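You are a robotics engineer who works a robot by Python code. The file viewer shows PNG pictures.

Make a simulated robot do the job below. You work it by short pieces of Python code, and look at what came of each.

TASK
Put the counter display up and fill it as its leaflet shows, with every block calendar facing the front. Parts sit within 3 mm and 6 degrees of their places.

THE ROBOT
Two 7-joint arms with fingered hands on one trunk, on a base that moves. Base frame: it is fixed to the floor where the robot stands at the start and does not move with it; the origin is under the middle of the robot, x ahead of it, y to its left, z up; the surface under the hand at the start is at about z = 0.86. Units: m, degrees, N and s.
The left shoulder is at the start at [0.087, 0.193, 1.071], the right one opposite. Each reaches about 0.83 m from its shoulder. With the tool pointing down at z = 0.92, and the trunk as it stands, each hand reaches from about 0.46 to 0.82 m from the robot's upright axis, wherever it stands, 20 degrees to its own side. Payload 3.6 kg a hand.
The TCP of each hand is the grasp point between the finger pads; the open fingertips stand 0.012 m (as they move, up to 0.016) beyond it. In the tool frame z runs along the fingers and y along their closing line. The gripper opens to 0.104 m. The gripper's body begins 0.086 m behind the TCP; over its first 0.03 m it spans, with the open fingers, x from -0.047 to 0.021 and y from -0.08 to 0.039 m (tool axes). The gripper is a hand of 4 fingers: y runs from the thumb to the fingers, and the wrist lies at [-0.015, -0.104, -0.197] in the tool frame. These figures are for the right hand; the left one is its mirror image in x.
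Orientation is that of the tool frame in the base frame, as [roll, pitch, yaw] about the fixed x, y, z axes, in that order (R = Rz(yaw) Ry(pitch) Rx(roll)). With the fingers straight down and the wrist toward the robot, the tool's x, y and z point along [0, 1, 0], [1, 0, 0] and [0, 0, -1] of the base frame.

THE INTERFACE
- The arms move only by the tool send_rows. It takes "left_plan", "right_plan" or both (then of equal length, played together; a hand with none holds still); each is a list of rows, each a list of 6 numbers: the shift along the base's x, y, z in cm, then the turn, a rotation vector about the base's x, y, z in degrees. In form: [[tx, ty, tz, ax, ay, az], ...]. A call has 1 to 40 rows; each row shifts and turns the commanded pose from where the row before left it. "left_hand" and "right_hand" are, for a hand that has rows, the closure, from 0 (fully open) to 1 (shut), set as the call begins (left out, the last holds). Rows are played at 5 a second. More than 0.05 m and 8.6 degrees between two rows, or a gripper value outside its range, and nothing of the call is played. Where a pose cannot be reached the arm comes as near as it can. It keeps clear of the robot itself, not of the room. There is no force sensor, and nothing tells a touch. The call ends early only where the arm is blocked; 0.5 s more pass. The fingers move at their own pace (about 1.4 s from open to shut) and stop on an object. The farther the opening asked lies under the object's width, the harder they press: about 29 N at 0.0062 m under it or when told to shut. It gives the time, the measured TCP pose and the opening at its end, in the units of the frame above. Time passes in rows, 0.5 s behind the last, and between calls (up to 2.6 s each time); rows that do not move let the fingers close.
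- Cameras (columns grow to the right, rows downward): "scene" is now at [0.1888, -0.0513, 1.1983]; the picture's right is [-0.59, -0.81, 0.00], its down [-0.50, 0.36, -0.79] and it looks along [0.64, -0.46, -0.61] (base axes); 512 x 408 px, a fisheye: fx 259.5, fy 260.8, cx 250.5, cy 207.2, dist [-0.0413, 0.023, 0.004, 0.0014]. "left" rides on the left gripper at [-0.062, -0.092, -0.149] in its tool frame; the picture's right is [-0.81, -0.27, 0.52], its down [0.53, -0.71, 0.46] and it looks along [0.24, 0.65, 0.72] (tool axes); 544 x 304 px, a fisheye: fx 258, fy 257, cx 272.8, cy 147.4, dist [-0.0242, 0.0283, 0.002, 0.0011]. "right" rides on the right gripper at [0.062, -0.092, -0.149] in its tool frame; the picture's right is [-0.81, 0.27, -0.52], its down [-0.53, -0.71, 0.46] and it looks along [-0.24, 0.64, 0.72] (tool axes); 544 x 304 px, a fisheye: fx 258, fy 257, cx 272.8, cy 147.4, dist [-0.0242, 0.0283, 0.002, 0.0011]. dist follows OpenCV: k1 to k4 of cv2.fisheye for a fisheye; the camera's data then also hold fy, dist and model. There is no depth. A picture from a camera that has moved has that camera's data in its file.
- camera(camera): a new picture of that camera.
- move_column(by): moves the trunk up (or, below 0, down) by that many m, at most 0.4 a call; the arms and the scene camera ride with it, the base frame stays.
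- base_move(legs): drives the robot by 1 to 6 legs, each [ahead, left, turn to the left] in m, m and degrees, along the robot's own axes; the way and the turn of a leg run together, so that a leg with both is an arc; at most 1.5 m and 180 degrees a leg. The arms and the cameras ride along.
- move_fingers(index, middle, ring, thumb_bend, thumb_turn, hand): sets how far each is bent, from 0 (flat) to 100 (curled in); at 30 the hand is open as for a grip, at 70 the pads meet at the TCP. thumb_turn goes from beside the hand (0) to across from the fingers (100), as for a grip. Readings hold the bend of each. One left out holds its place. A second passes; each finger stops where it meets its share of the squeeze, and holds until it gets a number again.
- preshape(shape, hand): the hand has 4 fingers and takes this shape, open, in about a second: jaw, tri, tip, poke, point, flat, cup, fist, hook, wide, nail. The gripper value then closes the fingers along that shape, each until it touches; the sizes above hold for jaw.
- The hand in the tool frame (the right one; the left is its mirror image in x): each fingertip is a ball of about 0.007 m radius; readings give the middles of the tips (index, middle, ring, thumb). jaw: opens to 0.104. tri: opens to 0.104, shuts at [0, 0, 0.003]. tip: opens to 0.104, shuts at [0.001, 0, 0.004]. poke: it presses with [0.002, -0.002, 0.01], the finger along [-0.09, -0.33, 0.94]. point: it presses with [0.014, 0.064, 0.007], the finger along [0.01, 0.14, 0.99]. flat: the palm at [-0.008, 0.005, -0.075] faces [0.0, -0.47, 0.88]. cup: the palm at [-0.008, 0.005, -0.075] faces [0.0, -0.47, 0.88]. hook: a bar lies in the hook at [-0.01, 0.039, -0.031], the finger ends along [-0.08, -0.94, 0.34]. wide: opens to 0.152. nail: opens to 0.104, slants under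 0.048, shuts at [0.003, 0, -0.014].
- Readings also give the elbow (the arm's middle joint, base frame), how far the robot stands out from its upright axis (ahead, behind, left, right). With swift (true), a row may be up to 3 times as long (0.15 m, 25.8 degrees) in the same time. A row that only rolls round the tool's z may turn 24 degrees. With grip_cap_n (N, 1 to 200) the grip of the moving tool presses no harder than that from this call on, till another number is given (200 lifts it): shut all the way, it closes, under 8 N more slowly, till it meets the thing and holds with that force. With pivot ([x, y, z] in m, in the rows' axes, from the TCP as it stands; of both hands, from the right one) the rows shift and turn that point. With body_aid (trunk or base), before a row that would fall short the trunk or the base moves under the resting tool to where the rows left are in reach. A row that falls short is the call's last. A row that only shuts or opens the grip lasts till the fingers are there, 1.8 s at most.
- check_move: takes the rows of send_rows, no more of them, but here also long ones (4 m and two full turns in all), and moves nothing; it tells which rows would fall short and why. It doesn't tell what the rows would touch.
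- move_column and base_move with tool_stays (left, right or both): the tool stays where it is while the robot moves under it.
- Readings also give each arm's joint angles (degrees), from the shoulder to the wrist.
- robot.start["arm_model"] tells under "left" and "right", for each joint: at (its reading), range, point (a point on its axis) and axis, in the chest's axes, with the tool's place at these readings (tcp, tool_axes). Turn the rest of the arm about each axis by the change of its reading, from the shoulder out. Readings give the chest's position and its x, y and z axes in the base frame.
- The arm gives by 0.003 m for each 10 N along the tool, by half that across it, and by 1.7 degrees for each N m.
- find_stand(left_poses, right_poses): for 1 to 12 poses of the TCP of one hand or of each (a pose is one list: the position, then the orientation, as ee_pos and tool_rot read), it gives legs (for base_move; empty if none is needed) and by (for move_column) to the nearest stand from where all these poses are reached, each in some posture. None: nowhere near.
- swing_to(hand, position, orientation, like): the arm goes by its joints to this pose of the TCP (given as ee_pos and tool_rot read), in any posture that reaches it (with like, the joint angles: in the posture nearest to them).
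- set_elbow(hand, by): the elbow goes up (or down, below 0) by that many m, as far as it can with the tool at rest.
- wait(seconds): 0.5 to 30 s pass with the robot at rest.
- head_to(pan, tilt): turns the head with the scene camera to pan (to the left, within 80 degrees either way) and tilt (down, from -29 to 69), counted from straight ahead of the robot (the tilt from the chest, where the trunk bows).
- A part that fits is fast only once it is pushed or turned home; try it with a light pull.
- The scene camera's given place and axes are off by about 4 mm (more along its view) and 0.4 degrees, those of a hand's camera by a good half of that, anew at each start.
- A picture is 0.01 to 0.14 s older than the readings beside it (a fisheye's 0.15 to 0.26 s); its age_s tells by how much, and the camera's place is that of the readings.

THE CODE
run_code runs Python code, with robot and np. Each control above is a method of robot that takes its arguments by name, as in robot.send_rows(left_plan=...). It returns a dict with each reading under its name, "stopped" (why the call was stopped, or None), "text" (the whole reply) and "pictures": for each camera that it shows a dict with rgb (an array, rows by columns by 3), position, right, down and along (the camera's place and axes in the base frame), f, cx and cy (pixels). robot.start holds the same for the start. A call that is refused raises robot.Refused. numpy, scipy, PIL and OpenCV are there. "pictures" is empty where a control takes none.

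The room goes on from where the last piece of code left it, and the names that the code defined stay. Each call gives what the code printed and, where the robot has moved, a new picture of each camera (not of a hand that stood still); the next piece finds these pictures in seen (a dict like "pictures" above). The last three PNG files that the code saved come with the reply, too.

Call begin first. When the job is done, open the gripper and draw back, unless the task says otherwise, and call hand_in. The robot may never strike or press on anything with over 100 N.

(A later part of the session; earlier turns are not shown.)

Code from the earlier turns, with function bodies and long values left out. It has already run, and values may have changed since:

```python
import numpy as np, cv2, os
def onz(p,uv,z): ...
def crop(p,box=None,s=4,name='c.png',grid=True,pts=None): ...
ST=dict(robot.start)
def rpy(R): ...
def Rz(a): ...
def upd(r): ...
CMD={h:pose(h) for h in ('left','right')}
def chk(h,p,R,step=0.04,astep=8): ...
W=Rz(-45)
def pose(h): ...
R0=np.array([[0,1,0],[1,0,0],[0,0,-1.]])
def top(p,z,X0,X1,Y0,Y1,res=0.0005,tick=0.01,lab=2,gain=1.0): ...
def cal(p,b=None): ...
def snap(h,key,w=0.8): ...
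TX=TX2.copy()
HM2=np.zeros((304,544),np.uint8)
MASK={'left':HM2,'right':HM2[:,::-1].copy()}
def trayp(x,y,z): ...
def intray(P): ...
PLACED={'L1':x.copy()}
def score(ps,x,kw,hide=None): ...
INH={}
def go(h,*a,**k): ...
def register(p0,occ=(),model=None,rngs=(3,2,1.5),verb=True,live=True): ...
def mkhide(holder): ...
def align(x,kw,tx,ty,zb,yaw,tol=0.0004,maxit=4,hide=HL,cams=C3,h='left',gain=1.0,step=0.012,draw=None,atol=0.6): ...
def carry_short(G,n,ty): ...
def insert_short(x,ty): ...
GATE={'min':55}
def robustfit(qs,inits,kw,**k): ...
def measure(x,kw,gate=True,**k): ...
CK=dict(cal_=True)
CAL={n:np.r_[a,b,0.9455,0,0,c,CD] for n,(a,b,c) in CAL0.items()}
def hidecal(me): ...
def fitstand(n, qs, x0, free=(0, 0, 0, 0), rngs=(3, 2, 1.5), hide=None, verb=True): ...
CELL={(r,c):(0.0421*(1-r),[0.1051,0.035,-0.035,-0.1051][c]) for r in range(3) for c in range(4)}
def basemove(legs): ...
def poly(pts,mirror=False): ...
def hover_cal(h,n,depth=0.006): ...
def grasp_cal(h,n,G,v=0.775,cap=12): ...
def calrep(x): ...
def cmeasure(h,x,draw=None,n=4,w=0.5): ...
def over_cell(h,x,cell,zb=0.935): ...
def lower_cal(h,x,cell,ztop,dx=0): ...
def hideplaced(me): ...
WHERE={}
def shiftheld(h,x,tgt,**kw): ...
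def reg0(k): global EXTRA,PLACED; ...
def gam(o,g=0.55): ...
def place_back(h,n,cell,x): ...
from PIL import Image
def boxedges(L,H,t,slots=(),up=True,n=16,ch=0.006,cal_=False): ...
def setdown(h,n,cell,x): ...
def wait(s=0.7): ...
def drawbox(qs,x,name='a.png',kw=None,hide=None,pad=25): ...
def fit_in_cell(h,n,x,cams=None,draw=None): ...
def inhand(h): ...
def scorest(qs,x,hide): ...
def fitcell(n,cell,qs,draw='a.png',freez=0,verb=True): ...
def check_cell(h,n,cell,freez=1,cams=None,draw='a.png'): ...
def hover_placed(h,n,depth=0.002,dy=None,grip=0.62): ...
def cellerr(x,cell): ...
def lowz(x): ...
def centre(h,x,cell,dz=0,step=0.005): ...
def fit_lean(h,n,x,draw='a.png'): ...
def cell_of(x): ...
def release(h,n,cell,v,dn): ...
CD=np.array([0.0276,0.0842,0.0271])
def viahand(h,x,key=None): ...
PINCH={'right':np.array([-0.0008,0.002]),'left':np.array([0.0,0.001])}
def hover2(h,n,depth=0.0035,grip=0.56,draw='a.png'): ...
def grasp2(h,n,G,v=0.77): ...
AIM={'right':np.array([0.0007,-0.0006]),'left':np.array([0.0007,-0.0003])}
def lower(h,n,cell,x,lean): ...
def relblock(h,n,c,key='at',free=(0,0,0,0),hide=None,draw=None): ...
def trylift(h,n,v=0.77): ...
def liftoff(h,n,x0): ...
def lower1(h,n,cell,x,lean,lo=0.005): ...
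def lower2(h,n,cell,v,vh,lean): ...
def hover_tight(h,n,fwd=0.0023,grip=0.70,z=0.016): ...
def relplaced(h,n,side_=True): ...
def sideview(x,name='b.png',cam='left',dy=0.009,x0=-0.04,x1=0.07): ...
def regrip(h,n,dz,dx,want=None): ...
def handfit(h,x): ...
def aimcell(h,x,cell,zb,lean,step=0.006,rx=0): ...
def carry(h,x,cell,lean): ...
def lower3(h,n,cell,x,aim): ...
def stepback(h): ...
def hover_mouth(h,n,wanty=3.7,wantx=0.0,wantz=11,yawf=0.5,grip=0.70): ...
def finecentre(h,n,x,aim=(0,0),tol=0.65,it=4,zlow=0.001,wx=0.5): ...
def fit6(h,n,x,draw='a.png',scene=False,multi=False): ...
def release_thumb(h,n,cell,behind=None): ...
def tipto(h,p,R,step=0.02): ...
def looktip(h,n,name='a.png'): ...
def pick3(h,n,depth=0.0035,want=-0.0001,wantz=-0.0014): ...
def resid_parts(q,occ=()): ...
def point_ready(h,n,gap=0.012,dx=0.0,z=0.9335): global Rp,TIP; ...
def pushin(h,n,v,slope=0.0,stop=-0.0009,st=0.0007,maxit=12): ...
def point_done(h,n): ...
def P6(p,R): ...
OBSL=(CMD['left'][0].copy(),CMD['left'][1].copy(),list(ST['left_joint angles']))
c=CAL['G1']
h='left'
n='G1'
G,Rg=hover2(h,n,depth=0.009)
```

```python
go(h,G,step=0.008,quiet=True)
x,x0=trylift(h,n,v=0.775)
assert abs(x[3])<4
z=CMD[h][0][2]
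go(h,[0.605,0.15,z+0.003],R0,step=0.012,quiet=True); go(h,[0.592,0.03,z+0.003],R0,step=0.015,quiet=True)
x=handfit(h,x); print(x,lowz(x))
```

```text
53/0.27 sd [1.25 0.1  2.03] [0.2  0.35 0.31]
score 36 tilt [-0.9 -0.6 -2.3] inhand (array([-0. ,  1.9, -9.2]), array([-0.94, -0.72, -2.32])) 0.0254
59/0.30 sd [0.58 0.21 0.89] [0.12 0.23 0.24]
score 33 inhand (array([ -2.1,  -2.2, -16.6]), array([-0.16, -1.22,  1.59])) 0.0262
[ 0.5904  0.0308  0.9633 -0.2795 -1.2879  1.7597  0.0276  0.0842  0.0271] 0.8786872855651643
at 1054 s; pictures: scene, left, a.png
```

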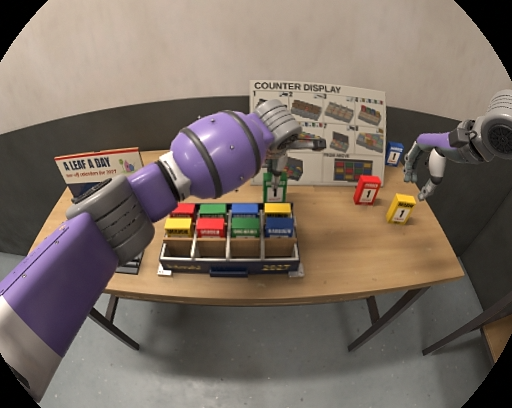

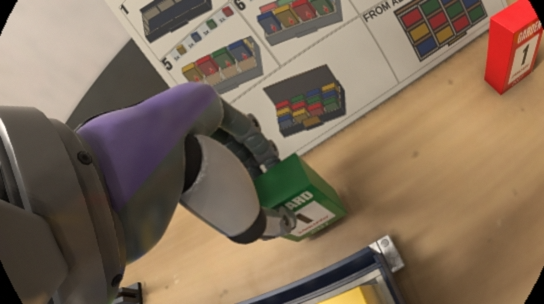

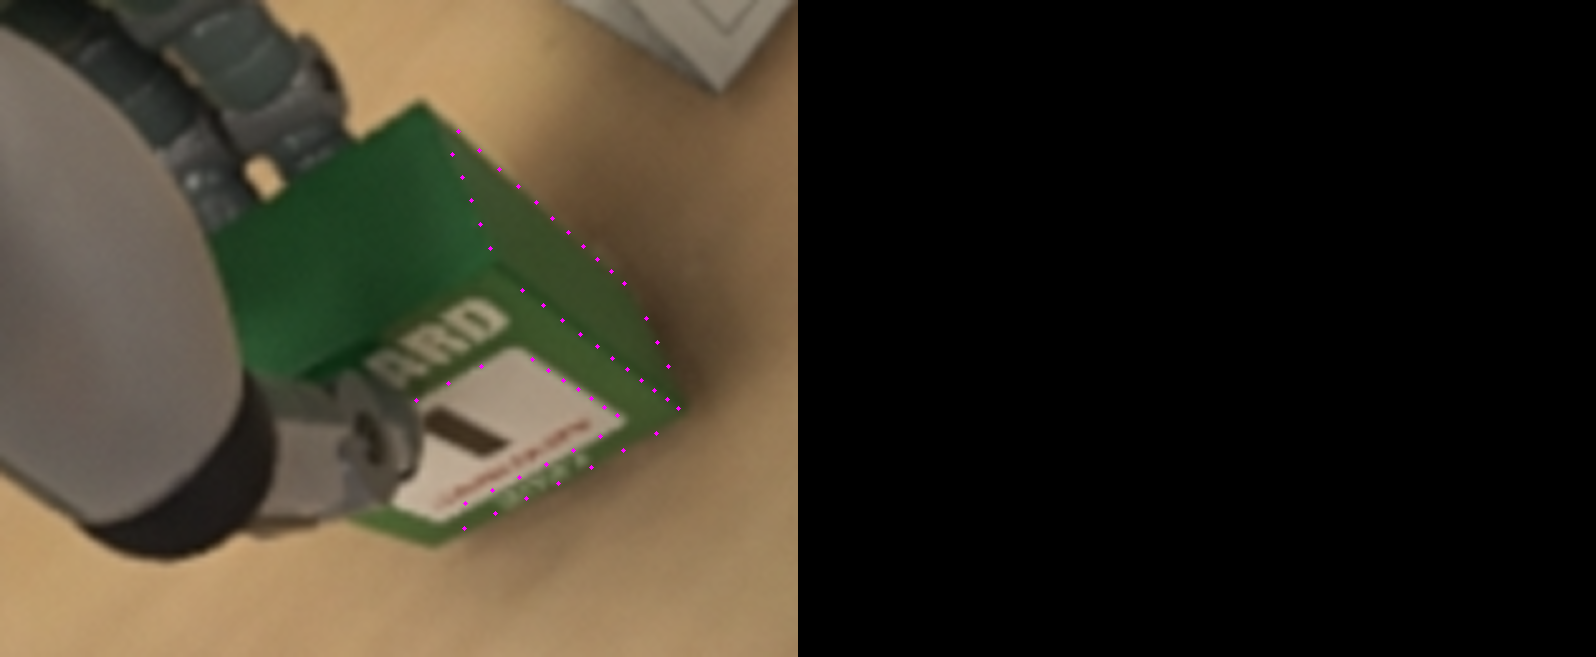

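```python
go(h,np.r_[CMD[h][0][:2],G[2]-0.0003],step=0.004,quiet=True); go(h,grip=0.58,extra=4,quiet=True); INH.clear()
go(h,CMD[h][0]+[0,0,0.04],step=0.01,quiet=True)
CAL['G1']=np.r_[0.592,0.03,0.943,0,0,0,CD]
pt,v=relblock(h,'G1',CAL['G1'],draw='a.png'); print(v); CAL['G1']=v
go(h,CMD[h][0]+[0,0,0.09],quiet=True)
print(chk(h,[0.36,0.40,1.10],R0).split('\n')[0][:200])
go(h,[0.36,0.40,1.10],R0)
```

```text
[ 0.5937  0.0317  0.943   0.      0.     -1.4735  0.0276  0.0842  0.0271]
every row is in reach
left at [0.3608 0.4029 1.0997] err mm [ 0.8  2.9 -0.3] deg [-0.1 -0.2  0.1] w 0.0444 t 1063.9
at 1064 s; pictures: scene, left, a.png
```

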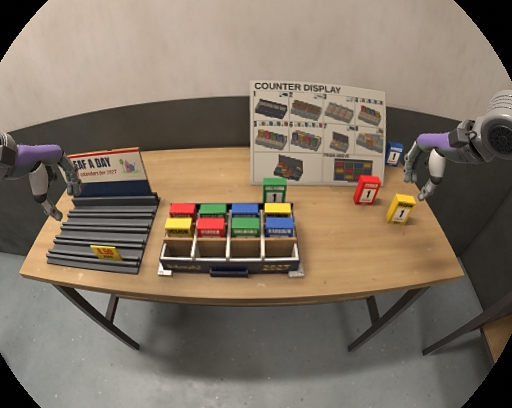

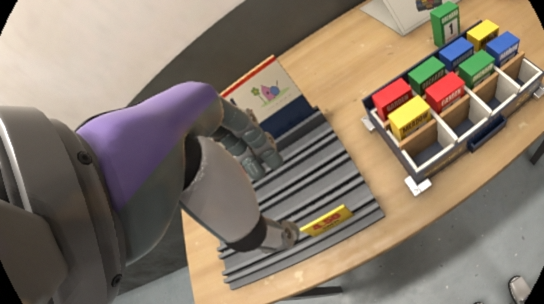

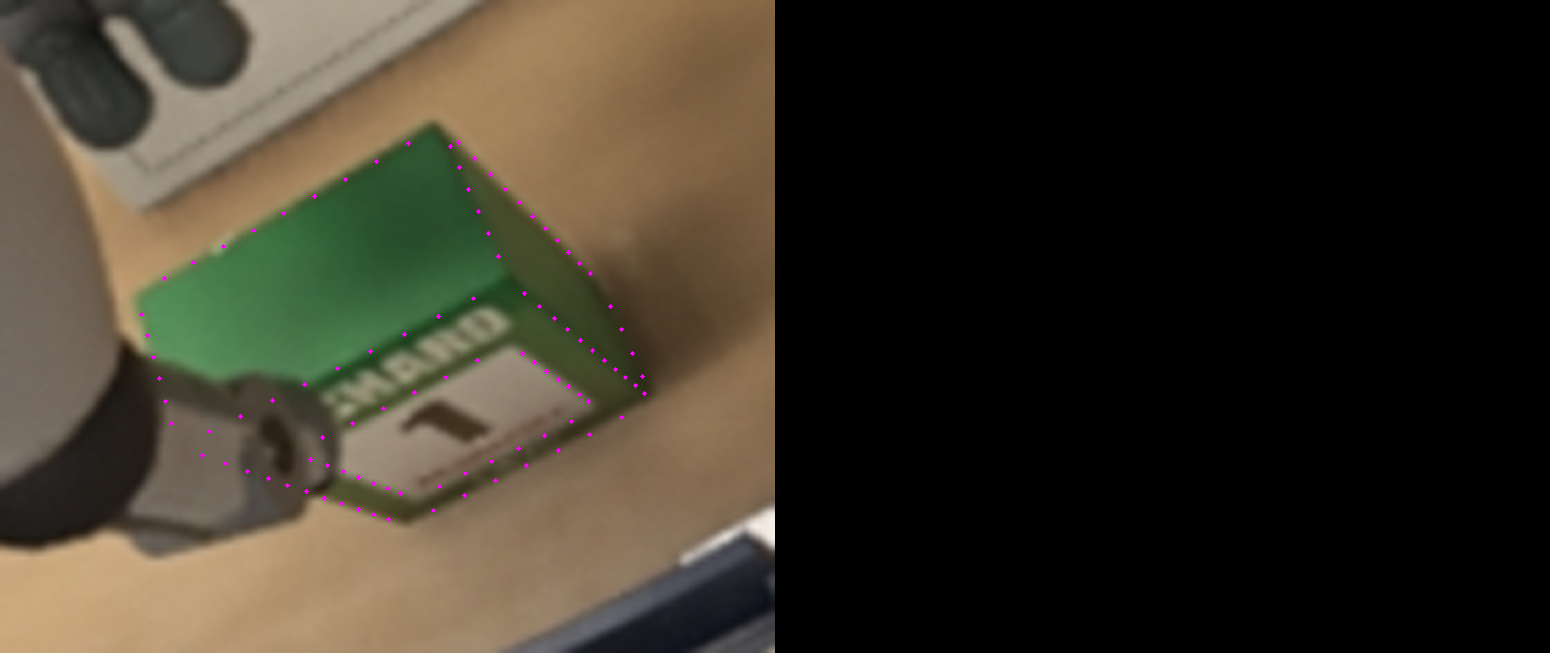

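```python
upd(robot.head_to(pan=-60,tilt=50)); p=snap('scene','rs',0.8); q=cal(p)
Image.fromarray(gam(top(q,0.0,-0.7,1.0,-1.4,0.4,res=0.002,tick=0.1,lab=2),0.7)).save('a.png')
Image.fromarray(gam(top(q,0.8588,-0.7,1.0,-1.4,0.4,res=0.002,tick=0.1,lab=2),0.7)).save('b.png')
crop(p,s=2.5,name='c.png',grid=False)
upd(robot.head_to(pan=0,tilt=45))
```

```text
at 1068 s; pictures: scene, a.png, b.png, c.png
```

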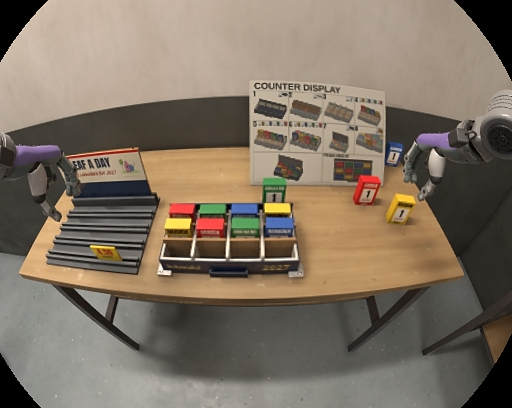

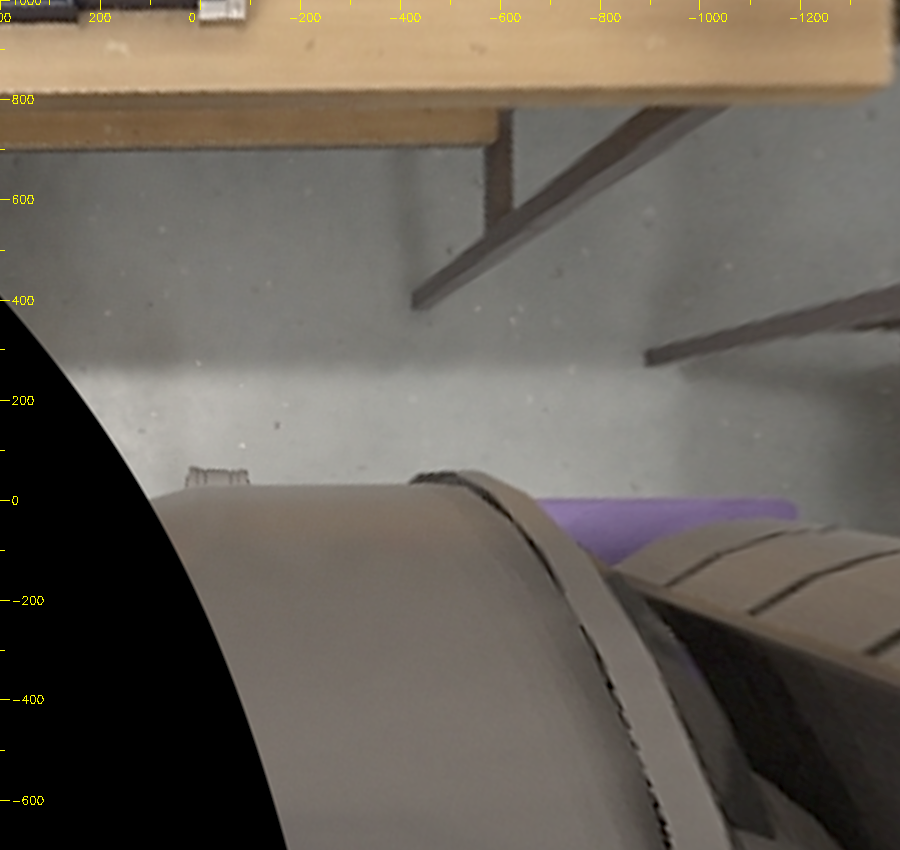

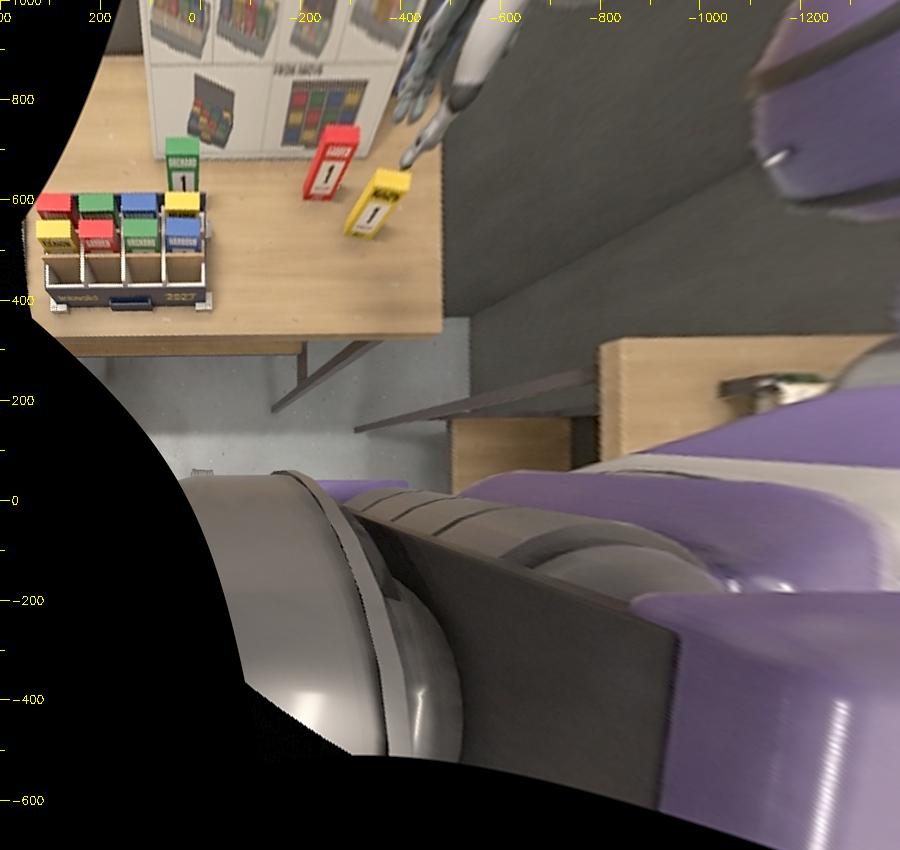

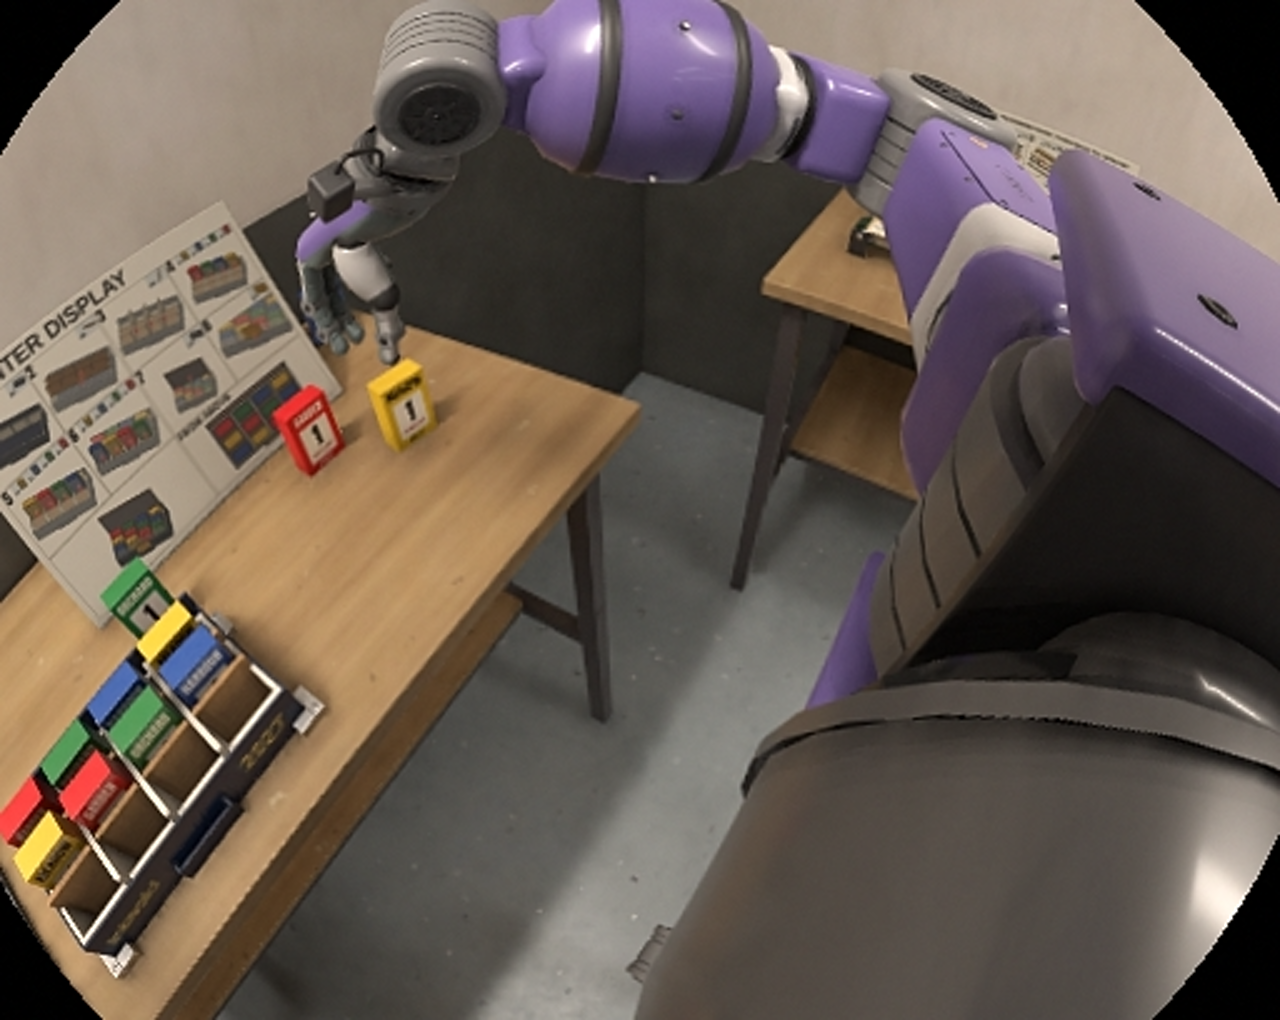

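```python
basemove([[0,-0.24,0],[0.16,0,0]])
h='right'; c=CAL['B3']
for dz in (0,0.115): print(chk(h,c[:3]+[0,0,dz],Rz(c[5])@R0).split('\n')[0][:300])
for p in ([0.56,-0.12,0.945],[0.56,-0.12,1.06],[0.50,-0.19,0.945]): print(chk(h,p,R0).split('\n')[0][:200])
```

```text
base [ 0.1053 -0.1528  0.    ] 0.20000000000000284 None
every row is in reach
every row is in reach
every row is in reach
every row is in reach
every row is in reach
at 1073 s; pictures: scene, right, left
```

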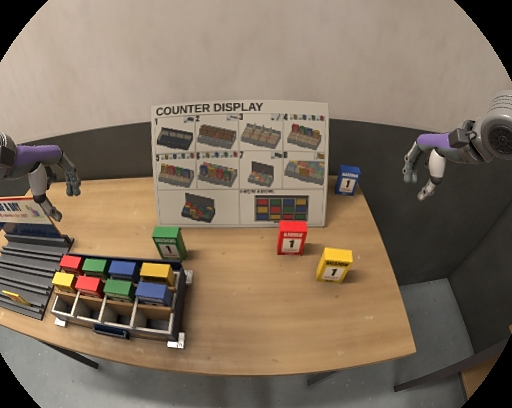

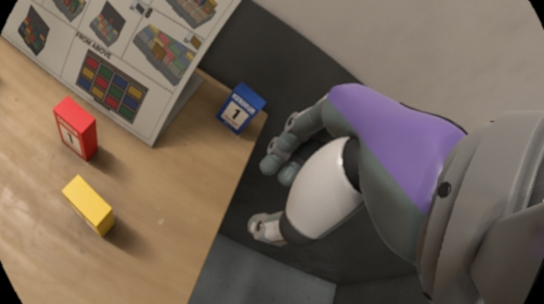

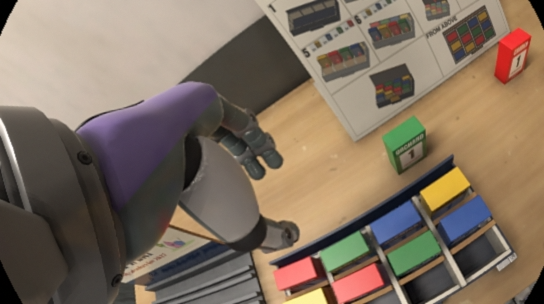

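```python
qs=[cal(snap(c,'n_'+c,0)) for c in ('right','scene')]
print(onz(qs[1],[(449,278)],0.0), onz(qs[1],[(327,227),(415,351)],0.8588))
best=None
for dx in (-0.004,0,0.004):
    for dy in (-0.004,0,0.004):
        x0=CAL['B3'].copy(); x0[:2]+=[dx,dy]; v=fitstand('B3',qs,x0,rngs=(3,2,1.5),verb=False); s=score(qs,v,CK)
        if best is None or s>best[0]: best=(s,v)
print(best); drawbox(qs,best[1]); CAL['B3']=best[1]
```

```text
[[ 0.9024 -1.5537  0.    ]] [[ 0.6783 -0.3376  0.8588]
 [ 0.3356 -0.4823  0.8588]]
(np.float64(106.51272677257285), array([ 0.8118, -0.4168,  0.943 ,  0.    ,  0.    , -8.3521,  0.0276,  0.0842,  0.0271]))
at 1073 s; pictures: a.png
```

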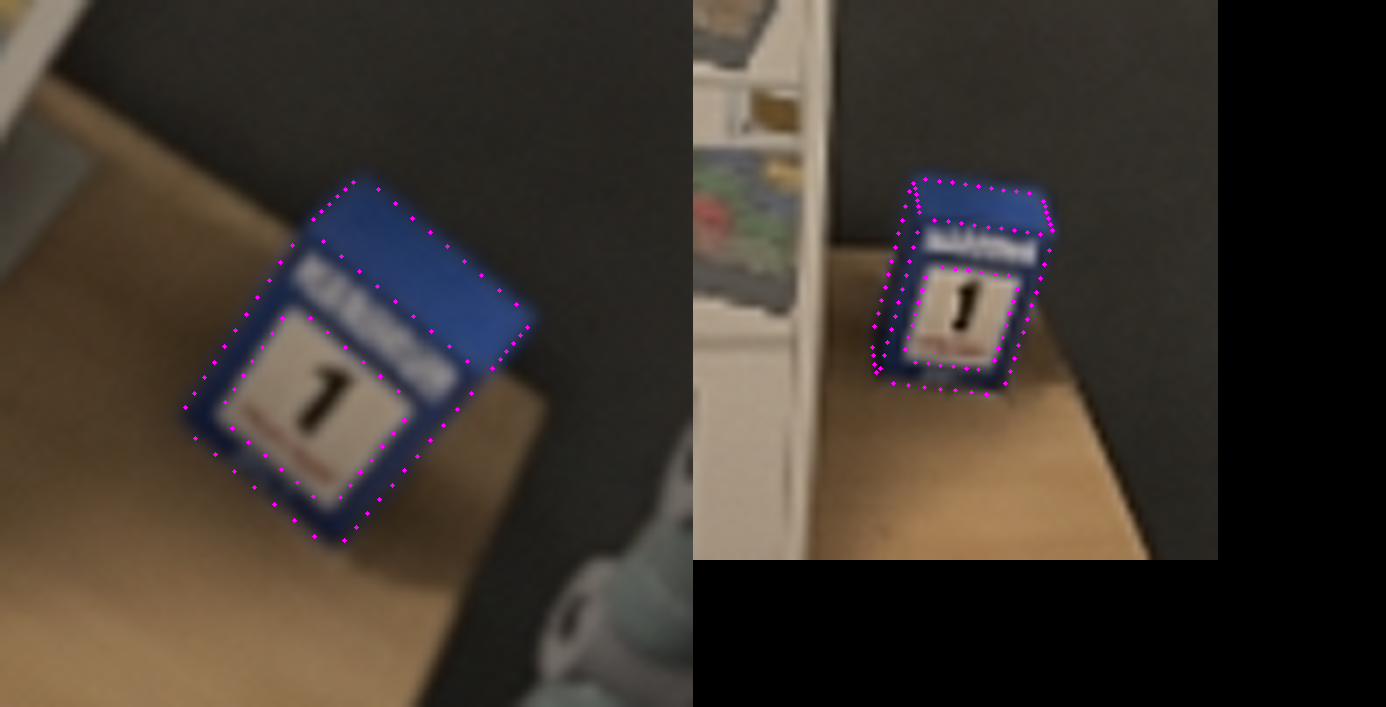

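```python
n='B3'
go(h,[0.74,-0.43,1.05],Rz(-8)@R0,grip=0.58,quiet=True)
G,Rg=hover2(h,n,depth=0.011,grip=0.58)
```

```text
B3 64 res 0.46 [ 814.7 -418.   943. ] yaw -8.3 [27.6 84.2 27.1]
rel [-1.6  4.2 24.6] shift [ 1.9 -2.3  0. ] z err 0.3 dyaw 0.1
at 1078 s; pictures: scene, right, a.png
```

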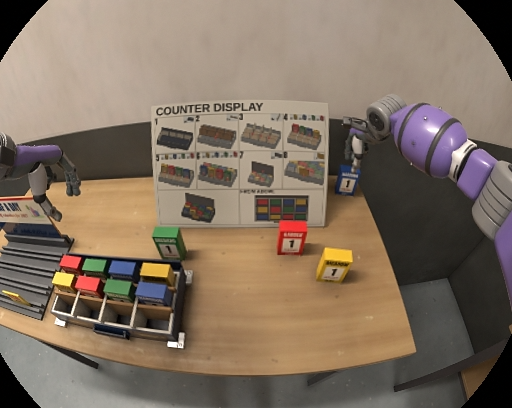

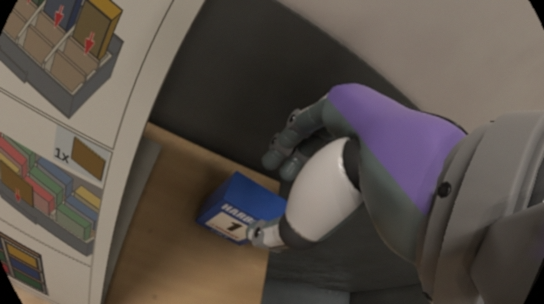

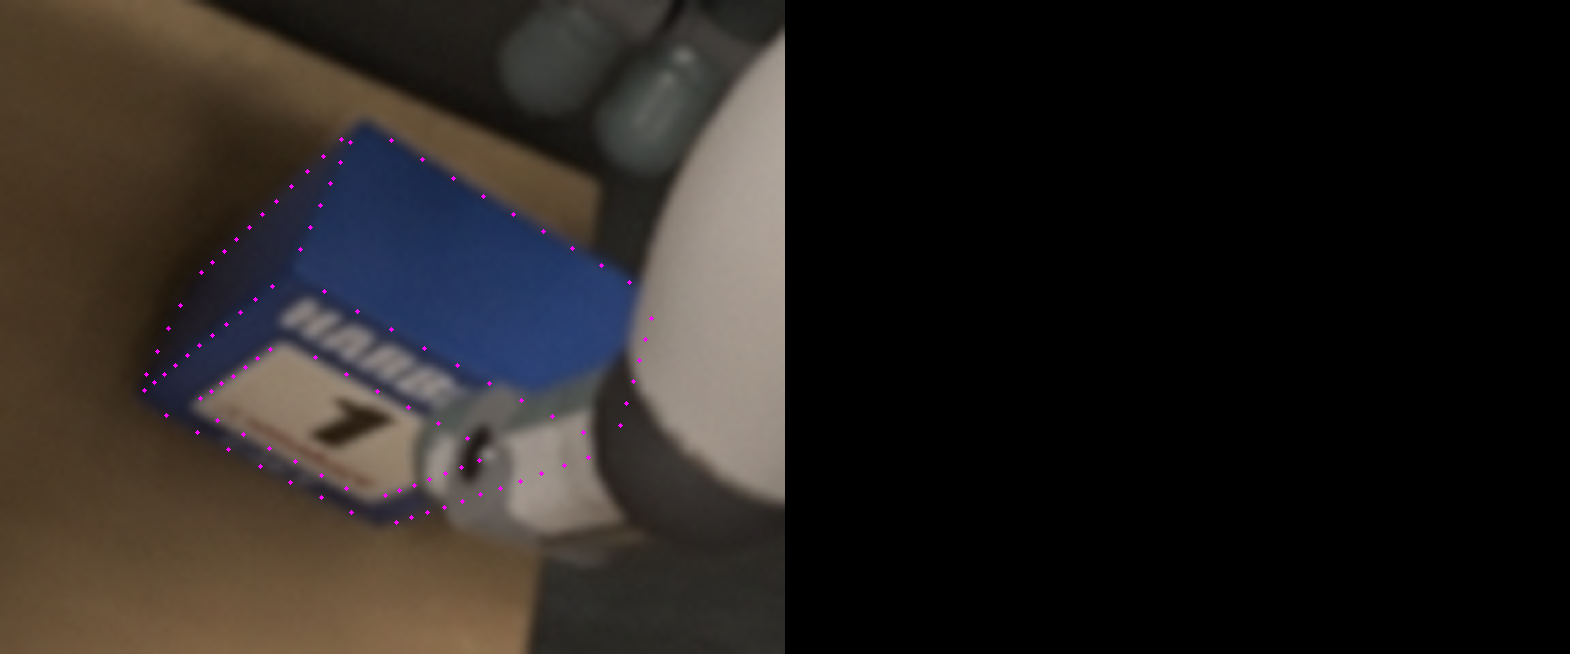

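```python
go(h,G,step=0.008,quiet=True)
x,x0=trylift(h,n,v=0.78)
assert abs(x[3])<5
go(h,[0.68,-0.415,G[2]+0.02],step=0.015,quiet=True)
go(h,[0.62,-0.41,G[2]+0.11],R0,step=0.015,quiet=True)
go(h,[0.52,-0.11,G[2]+0.11],R0,step=0.018,quiet=True)
go(h,[0.52,-0.11,G[2]+0.012],R0,step=0.015,quiet=True)
x=handfit(h,x); print(x,lowz(x))
```

```text
58/0.23 sd [0.52 0.29 0.91] [0.12 0.21 0.22]
score 41 tilt [-0.5 -0.2  0.8] inhand (array([  1. ,  -0.9, -12. ]), array([-0.59, -0.35,  0.81])) 0.0234
56/0.26 sd [0.7  0.28 1.23] [0.13 0.24 0.22]
score 36 inhand (array([  1.5,  -1.2, -11.2]), array([-2.14,  0.33,  0.09])) 0.0243
[ 0.5166 -0.1093  0.9585 -2.2783  0.4989  0.196   0.0276  0.0842  0.0271] 0.8731591311652258
at 1095 s; pictures: scene, right, a.png
```

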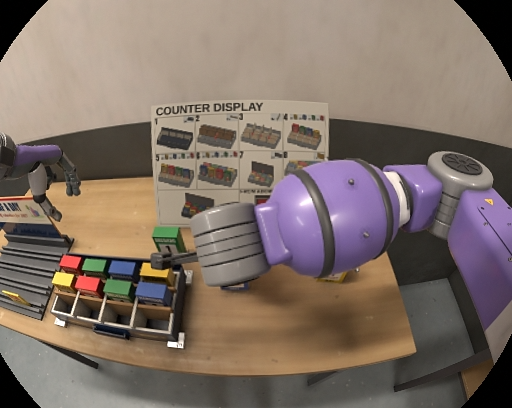

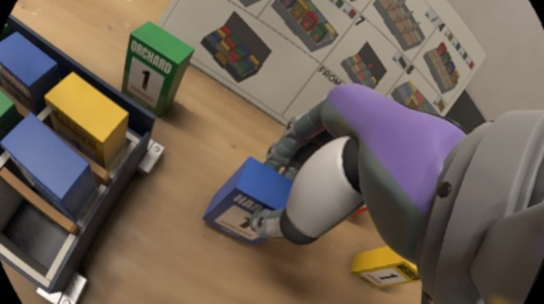

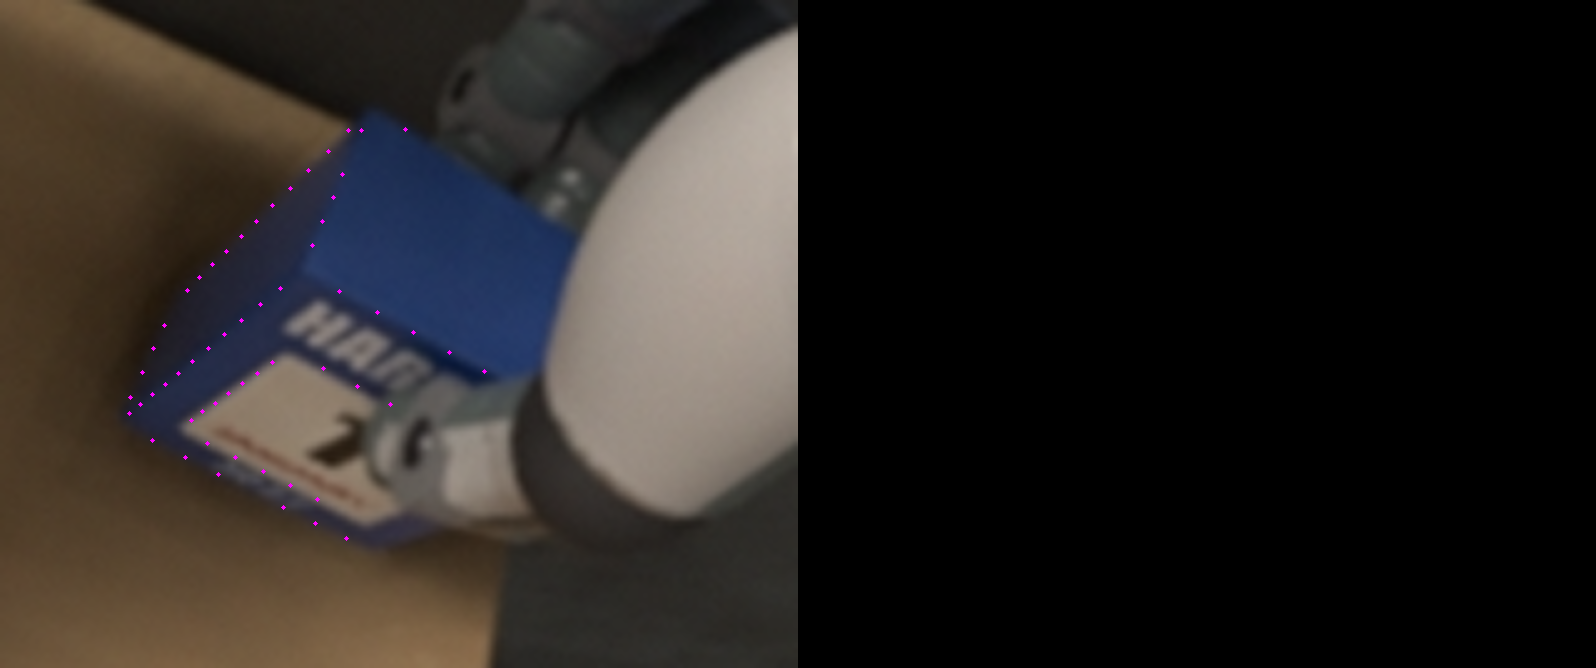

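```python
go(h,np.r_[CMD[h][0][:2],G[2]+0.0005],step=0.004,quiet=True); go(h,grip=0.58,extra=4,quiet=True); INH.clear()
go(h,CMD[h][0]+[0,0,0.042],step=0.01,quiet=True)
CAL['B3']=np.r_[0.519,-0.111,0.943,0,0,0,CD]
pt,v=relblock(h,'B3',CAL['B3'],draw='a.png'); print(v); CAL['B3']=v
go(h,CMD[h][0]+[0,0,0.10],quiet=True); go(h,[0.60,-0.35,1.08],R0,quiet=True)
basemove([[-0.163,0,0],[0,0.236,0]])
```

```text
[ 0.5182 -0.1107  0.943   0.      0.      0.7776  0.0276  0.0842  0.0271]
base [-0.0617  0.072   0.    ] 0.5 None
at 1108 s; pictures: scene, right, left, a.png
```

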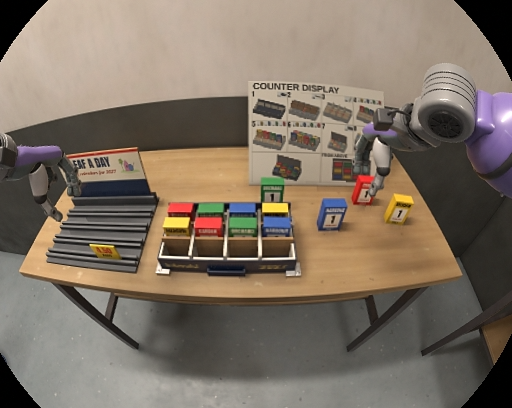

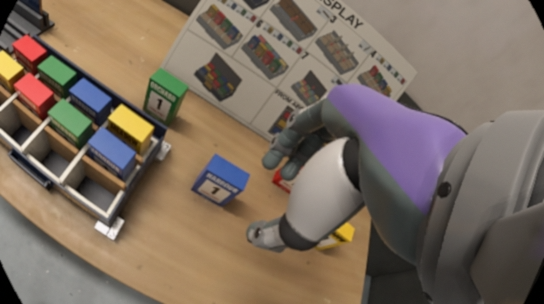

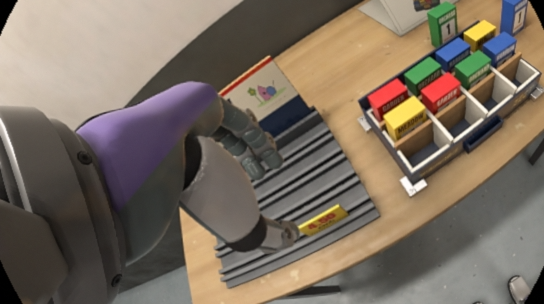

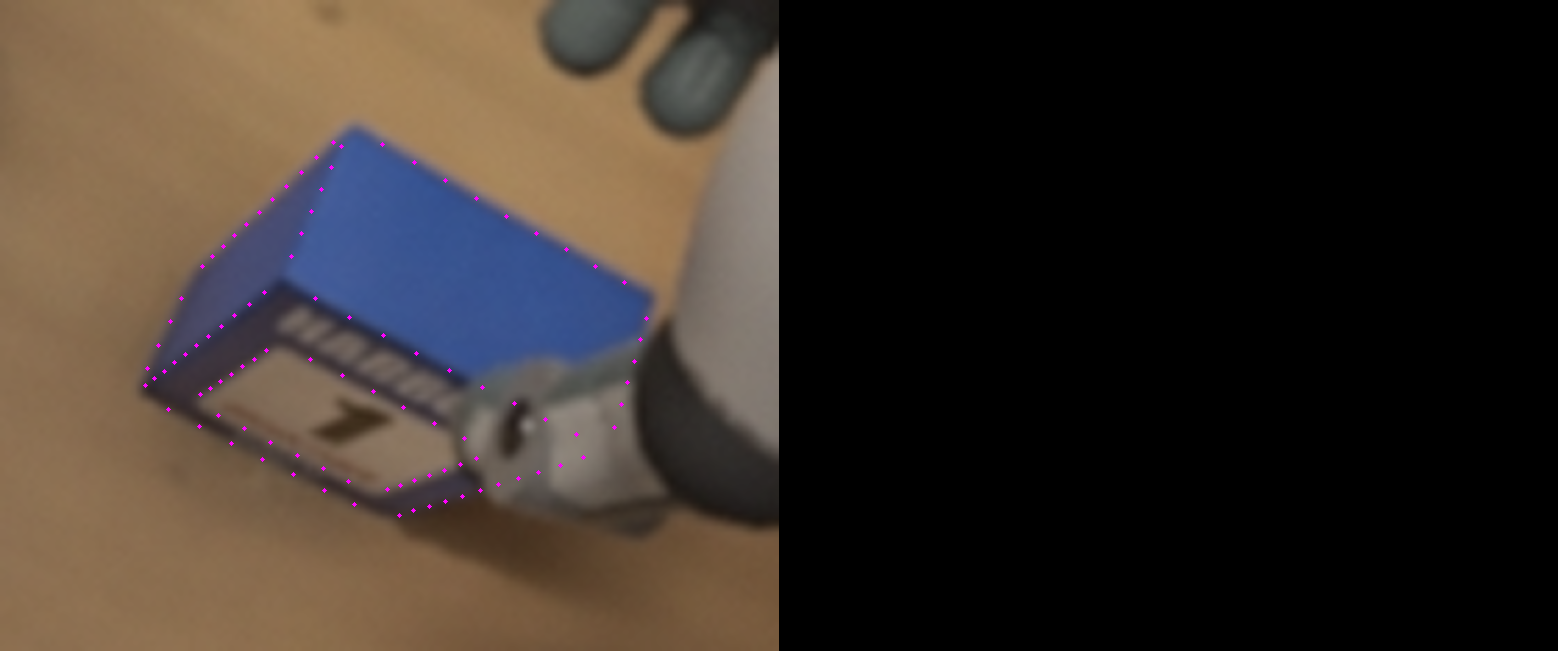

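```python
upd(robot.preshape(shape='jaw',hand='left'))
Pobs=OBSL[0]+[-0.04,0,0]
print(chk('left',Pobs+[0,0,0.04],OBSL[1]).split('\n')[0][:200])
go('left',Pobs+[0,0,0.04],OBSL[1],grip=0.9,quiet=True); go('left',Pobs); MASK['left']=HM2
wait(0.8)
qs=[register(snap(c,'k_'+c,0)) for c in ('right','left','scene')]
print()
for k,c in WHERE.items(): _=fitcell(k,c,qs,draw=None)
print(chk('right',trayp(-0.0421,0.1051,0.947),R0).split('\n')[0][:200])
```

```text
every row is in reach
left at [0.4608 0.4296 1.0134] err mm [-2.  -0.8 -0.2] deg [-0.1 -0.2  0.3] w 0.0102 t 1112.8
[r 121 0.11 0.3] [l 157 0.22 0.6] [s 182 0.26 0.6] 
R1 in (0, 0) off mm [ 1.7 -0.   0. ] yaw -1.6 score 87
G2 in (0, 1) off mm [0.3 0.6 0. ] yaw 1.3 score 74
B1 in (0, 2) off mm [0.8 1.7 0. ] yaw -0.4 score 76
Y3 in (0, 3) off mm [1.4 0.8 0. ] yaw -1.3 score 83
Y2 in (1, 0) off mm [-0.1  0.3  0. ] yaw 0.0 score 79
R2 in (1, 1) off mm [0.1 1.8 0. ] yaw -1.5 score 80
G3 in (1, 2) off mm [ 0.6 -0.2  0. ] yaw -1.5 score 66
B2 in (1, 3) off mm [ 1.4 -0.2  0. ] yaw -2.7 score 67
every row is in reach
at 1114 s; pictures: scene, left
```

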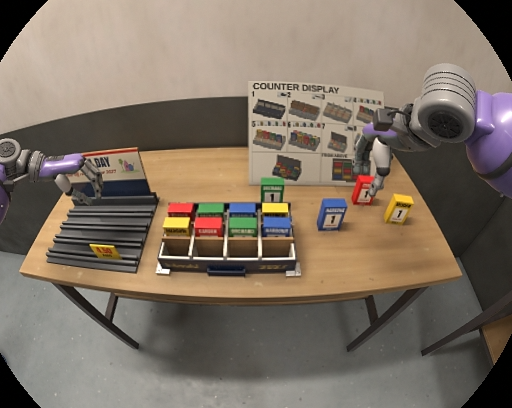

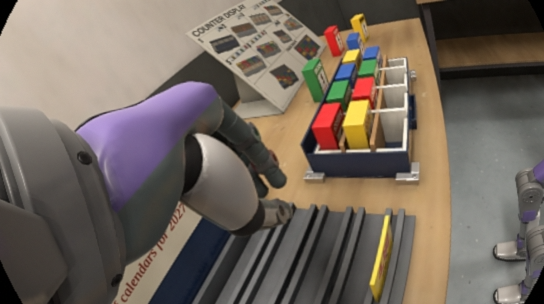

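```python
def pick3(h,n,depth=0.004,want=-0.0003,wantz=-0.002,v=0.778):
    G,Rg=hover2(h,n,depth=depth,draw=None)
    go(h,G+[0,0,0.012],step=0.01,quiet=True); go(h,G,step=0.005,quiet=True)
    for i in range(4):
        pt,vv=relblock(h,n,CAL[n]); print('at height',np.round(pt*1000,1))
        e=np.r_[pt[0]-want,0,pt[2]-wantz]
        if abs(e[0])<0.0006 and abs(e[2])<0.001: break
        go(h,CMD[h][0]+Rg@e*0.65,step=0.001,quiet=True)
    r=trylift(h,n,v); print(ST[h+'_fingertips'],ST[h+'_bend']); return r
def carry(h,x,cell,lean=None):
    GATE['min']=50
    x=aimcell(h,x,cell,0.972,0,step=0.014)
    x=cmeasure(h,x,n=8); print('  ',inhand(h)); assert abs(x[3])<4,'hangs askew'
    if lean is None:
        z=inhand(h)[0][2]+0.5; back=[k for k,c in WHERE.items() if c==(cell[0]-1,cell[1])][0]
        db=(intray(PLACED[back][:3])[0,0]-CELL[WHERE[back]][0])*1000
        topx=min(-1.5,28.55+db-19-(11.5+(4-z)*0.73)); lean=float(np.clip(np.degrees((AIM[h][0]*1000-topx)/84.2),1.5,3.8)); print('lean %.1f'%lean)
    x=aimcell(h,x,cell,0.935,lean,step=0.008); x=cmeasure(h,x,draw='a.png'); print('  ',cellerr(x,cell), inhand(h))
    for i in range(2):
        x=aimcell(h,x,cell,0.927,lean,step=0.004,rx=(x[3] if abs(x[3])<0.6 else 0)); x=cmeasure(h,x,draw='a.png'); print('  ',cellerr(x,cell), inhand(h),ST[h+'_gripper_width'])
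        if abs(x[3])<0.9 and abs(x[4]+lean)<0.7 and abs(x[5]-TX[2])<1.5: break
    print('TCP-top',np.round((pose(h)[0]-x[:3])*1000,1))
    return x,lean
h='right'; n='B3'; cell=(2,0)
x,x0=pick3(h,n)
```

```text
B3 74 res 0.44 [ 517.8 -110.2  943. ] yaw 0.9 [27.6 84.2 27.1]
rel [-1.   2.7 32.6] shift [ 0.7 -1.4  0. ] z err -1.2 dyaw 0.2
at height [ 0.7  1.5 -1.8]
at height [-0.2  1.8 -0.9]
at height [-0.3  1.7 -1. ]
55/0.23 sd [0.53 0.21 0.85] [0.14 0.2  0.22]
score 37 tilt [-0.7 -2.9 -2.5] inhand (array([  3.4,  -6.6, -15.6]), array([-0.55, -3.3 , -2.44])) 0.0256
[[0.0078, 0.021, 0.0047], [-0.0091, 0.02, 0.0027], [-0.0247, -0.0038, -0.066], [0.0008, -0.0182, 0.0023]] [60.0, 60.0, 100.0, 61.0, 100.0]
at 1126 s; pictures: scene, right, a.png
```

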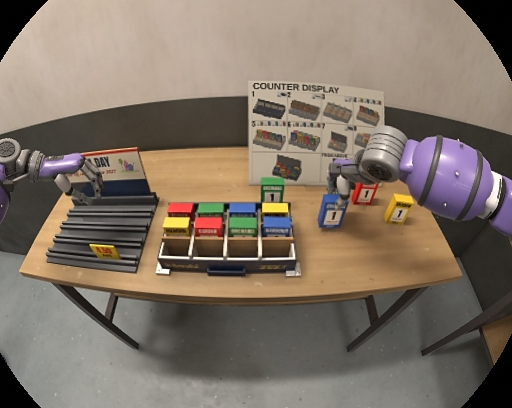

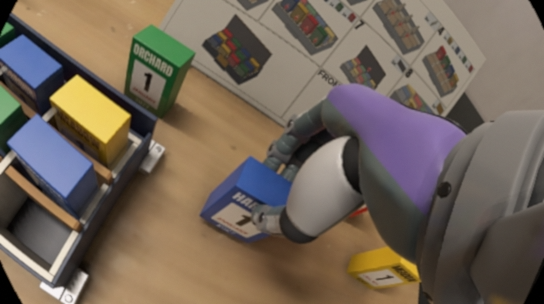

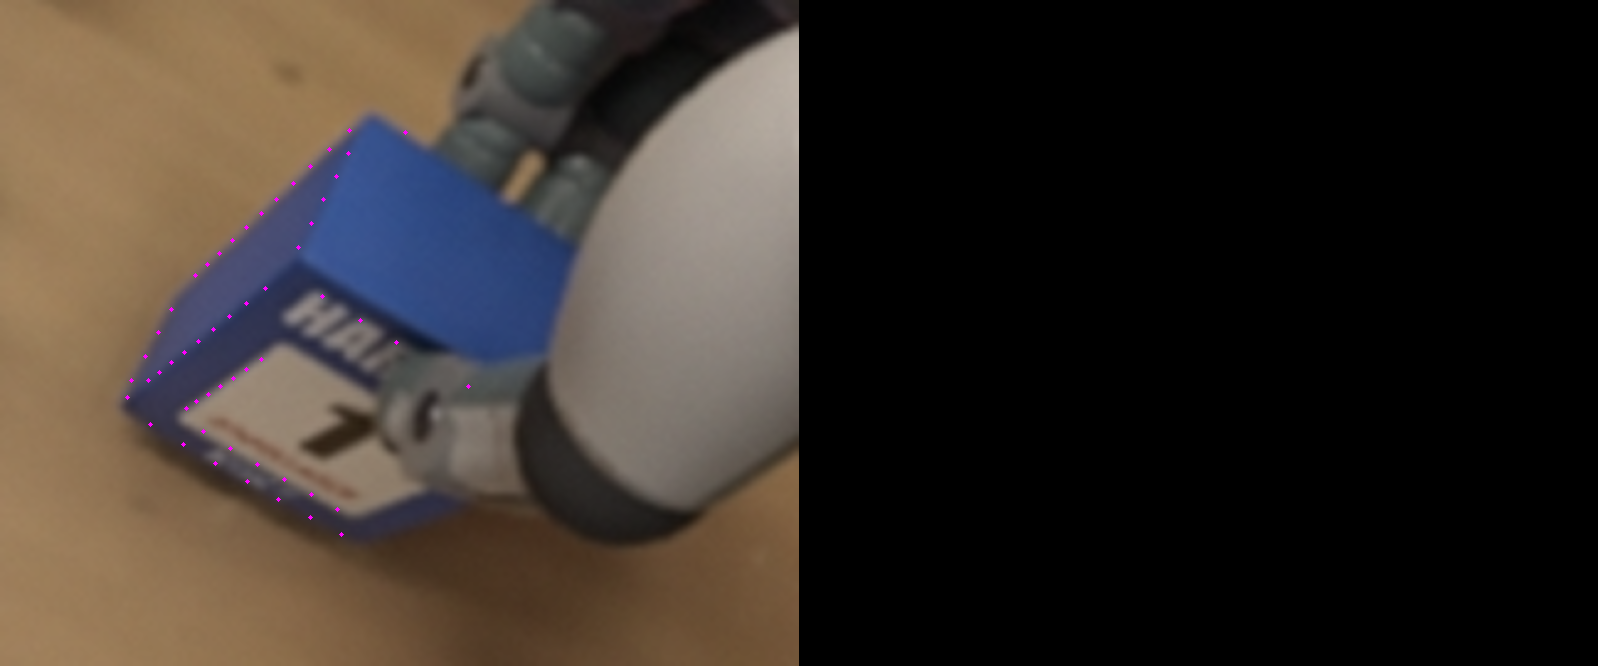

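```python
INH.clear(); AIM['right']=np.array([0.0003,-0.0009])
x=liftoff(h,n,x0)
x=cmeasure(h,x,n=10,draw='a.png'); print(inhand(h))
```

```text
[r 96 0.12 1.3] [l 157 0.21 0.6] [s 184 0.23 0.6] 58/0.22 47/0.30 63/0.35 sd [0.19 0.11 0.29] [0.11 0.11 0.2 ]
score 110 bottom [  61.9 -272.6  974.5] [  63.  -217.4  974.6] top [  63.6 -272.7 1058.7] [  64.6 -217.5 1058.7] ang [ 0.02  1.14 -1.07] dims [27.6 84.2 27.1]
(array([ 0.3,  3.3, -2.7]), array([ 0.22,  0.64, -1.31]))
at 1128 s; pictures: scene, right, a.png
```

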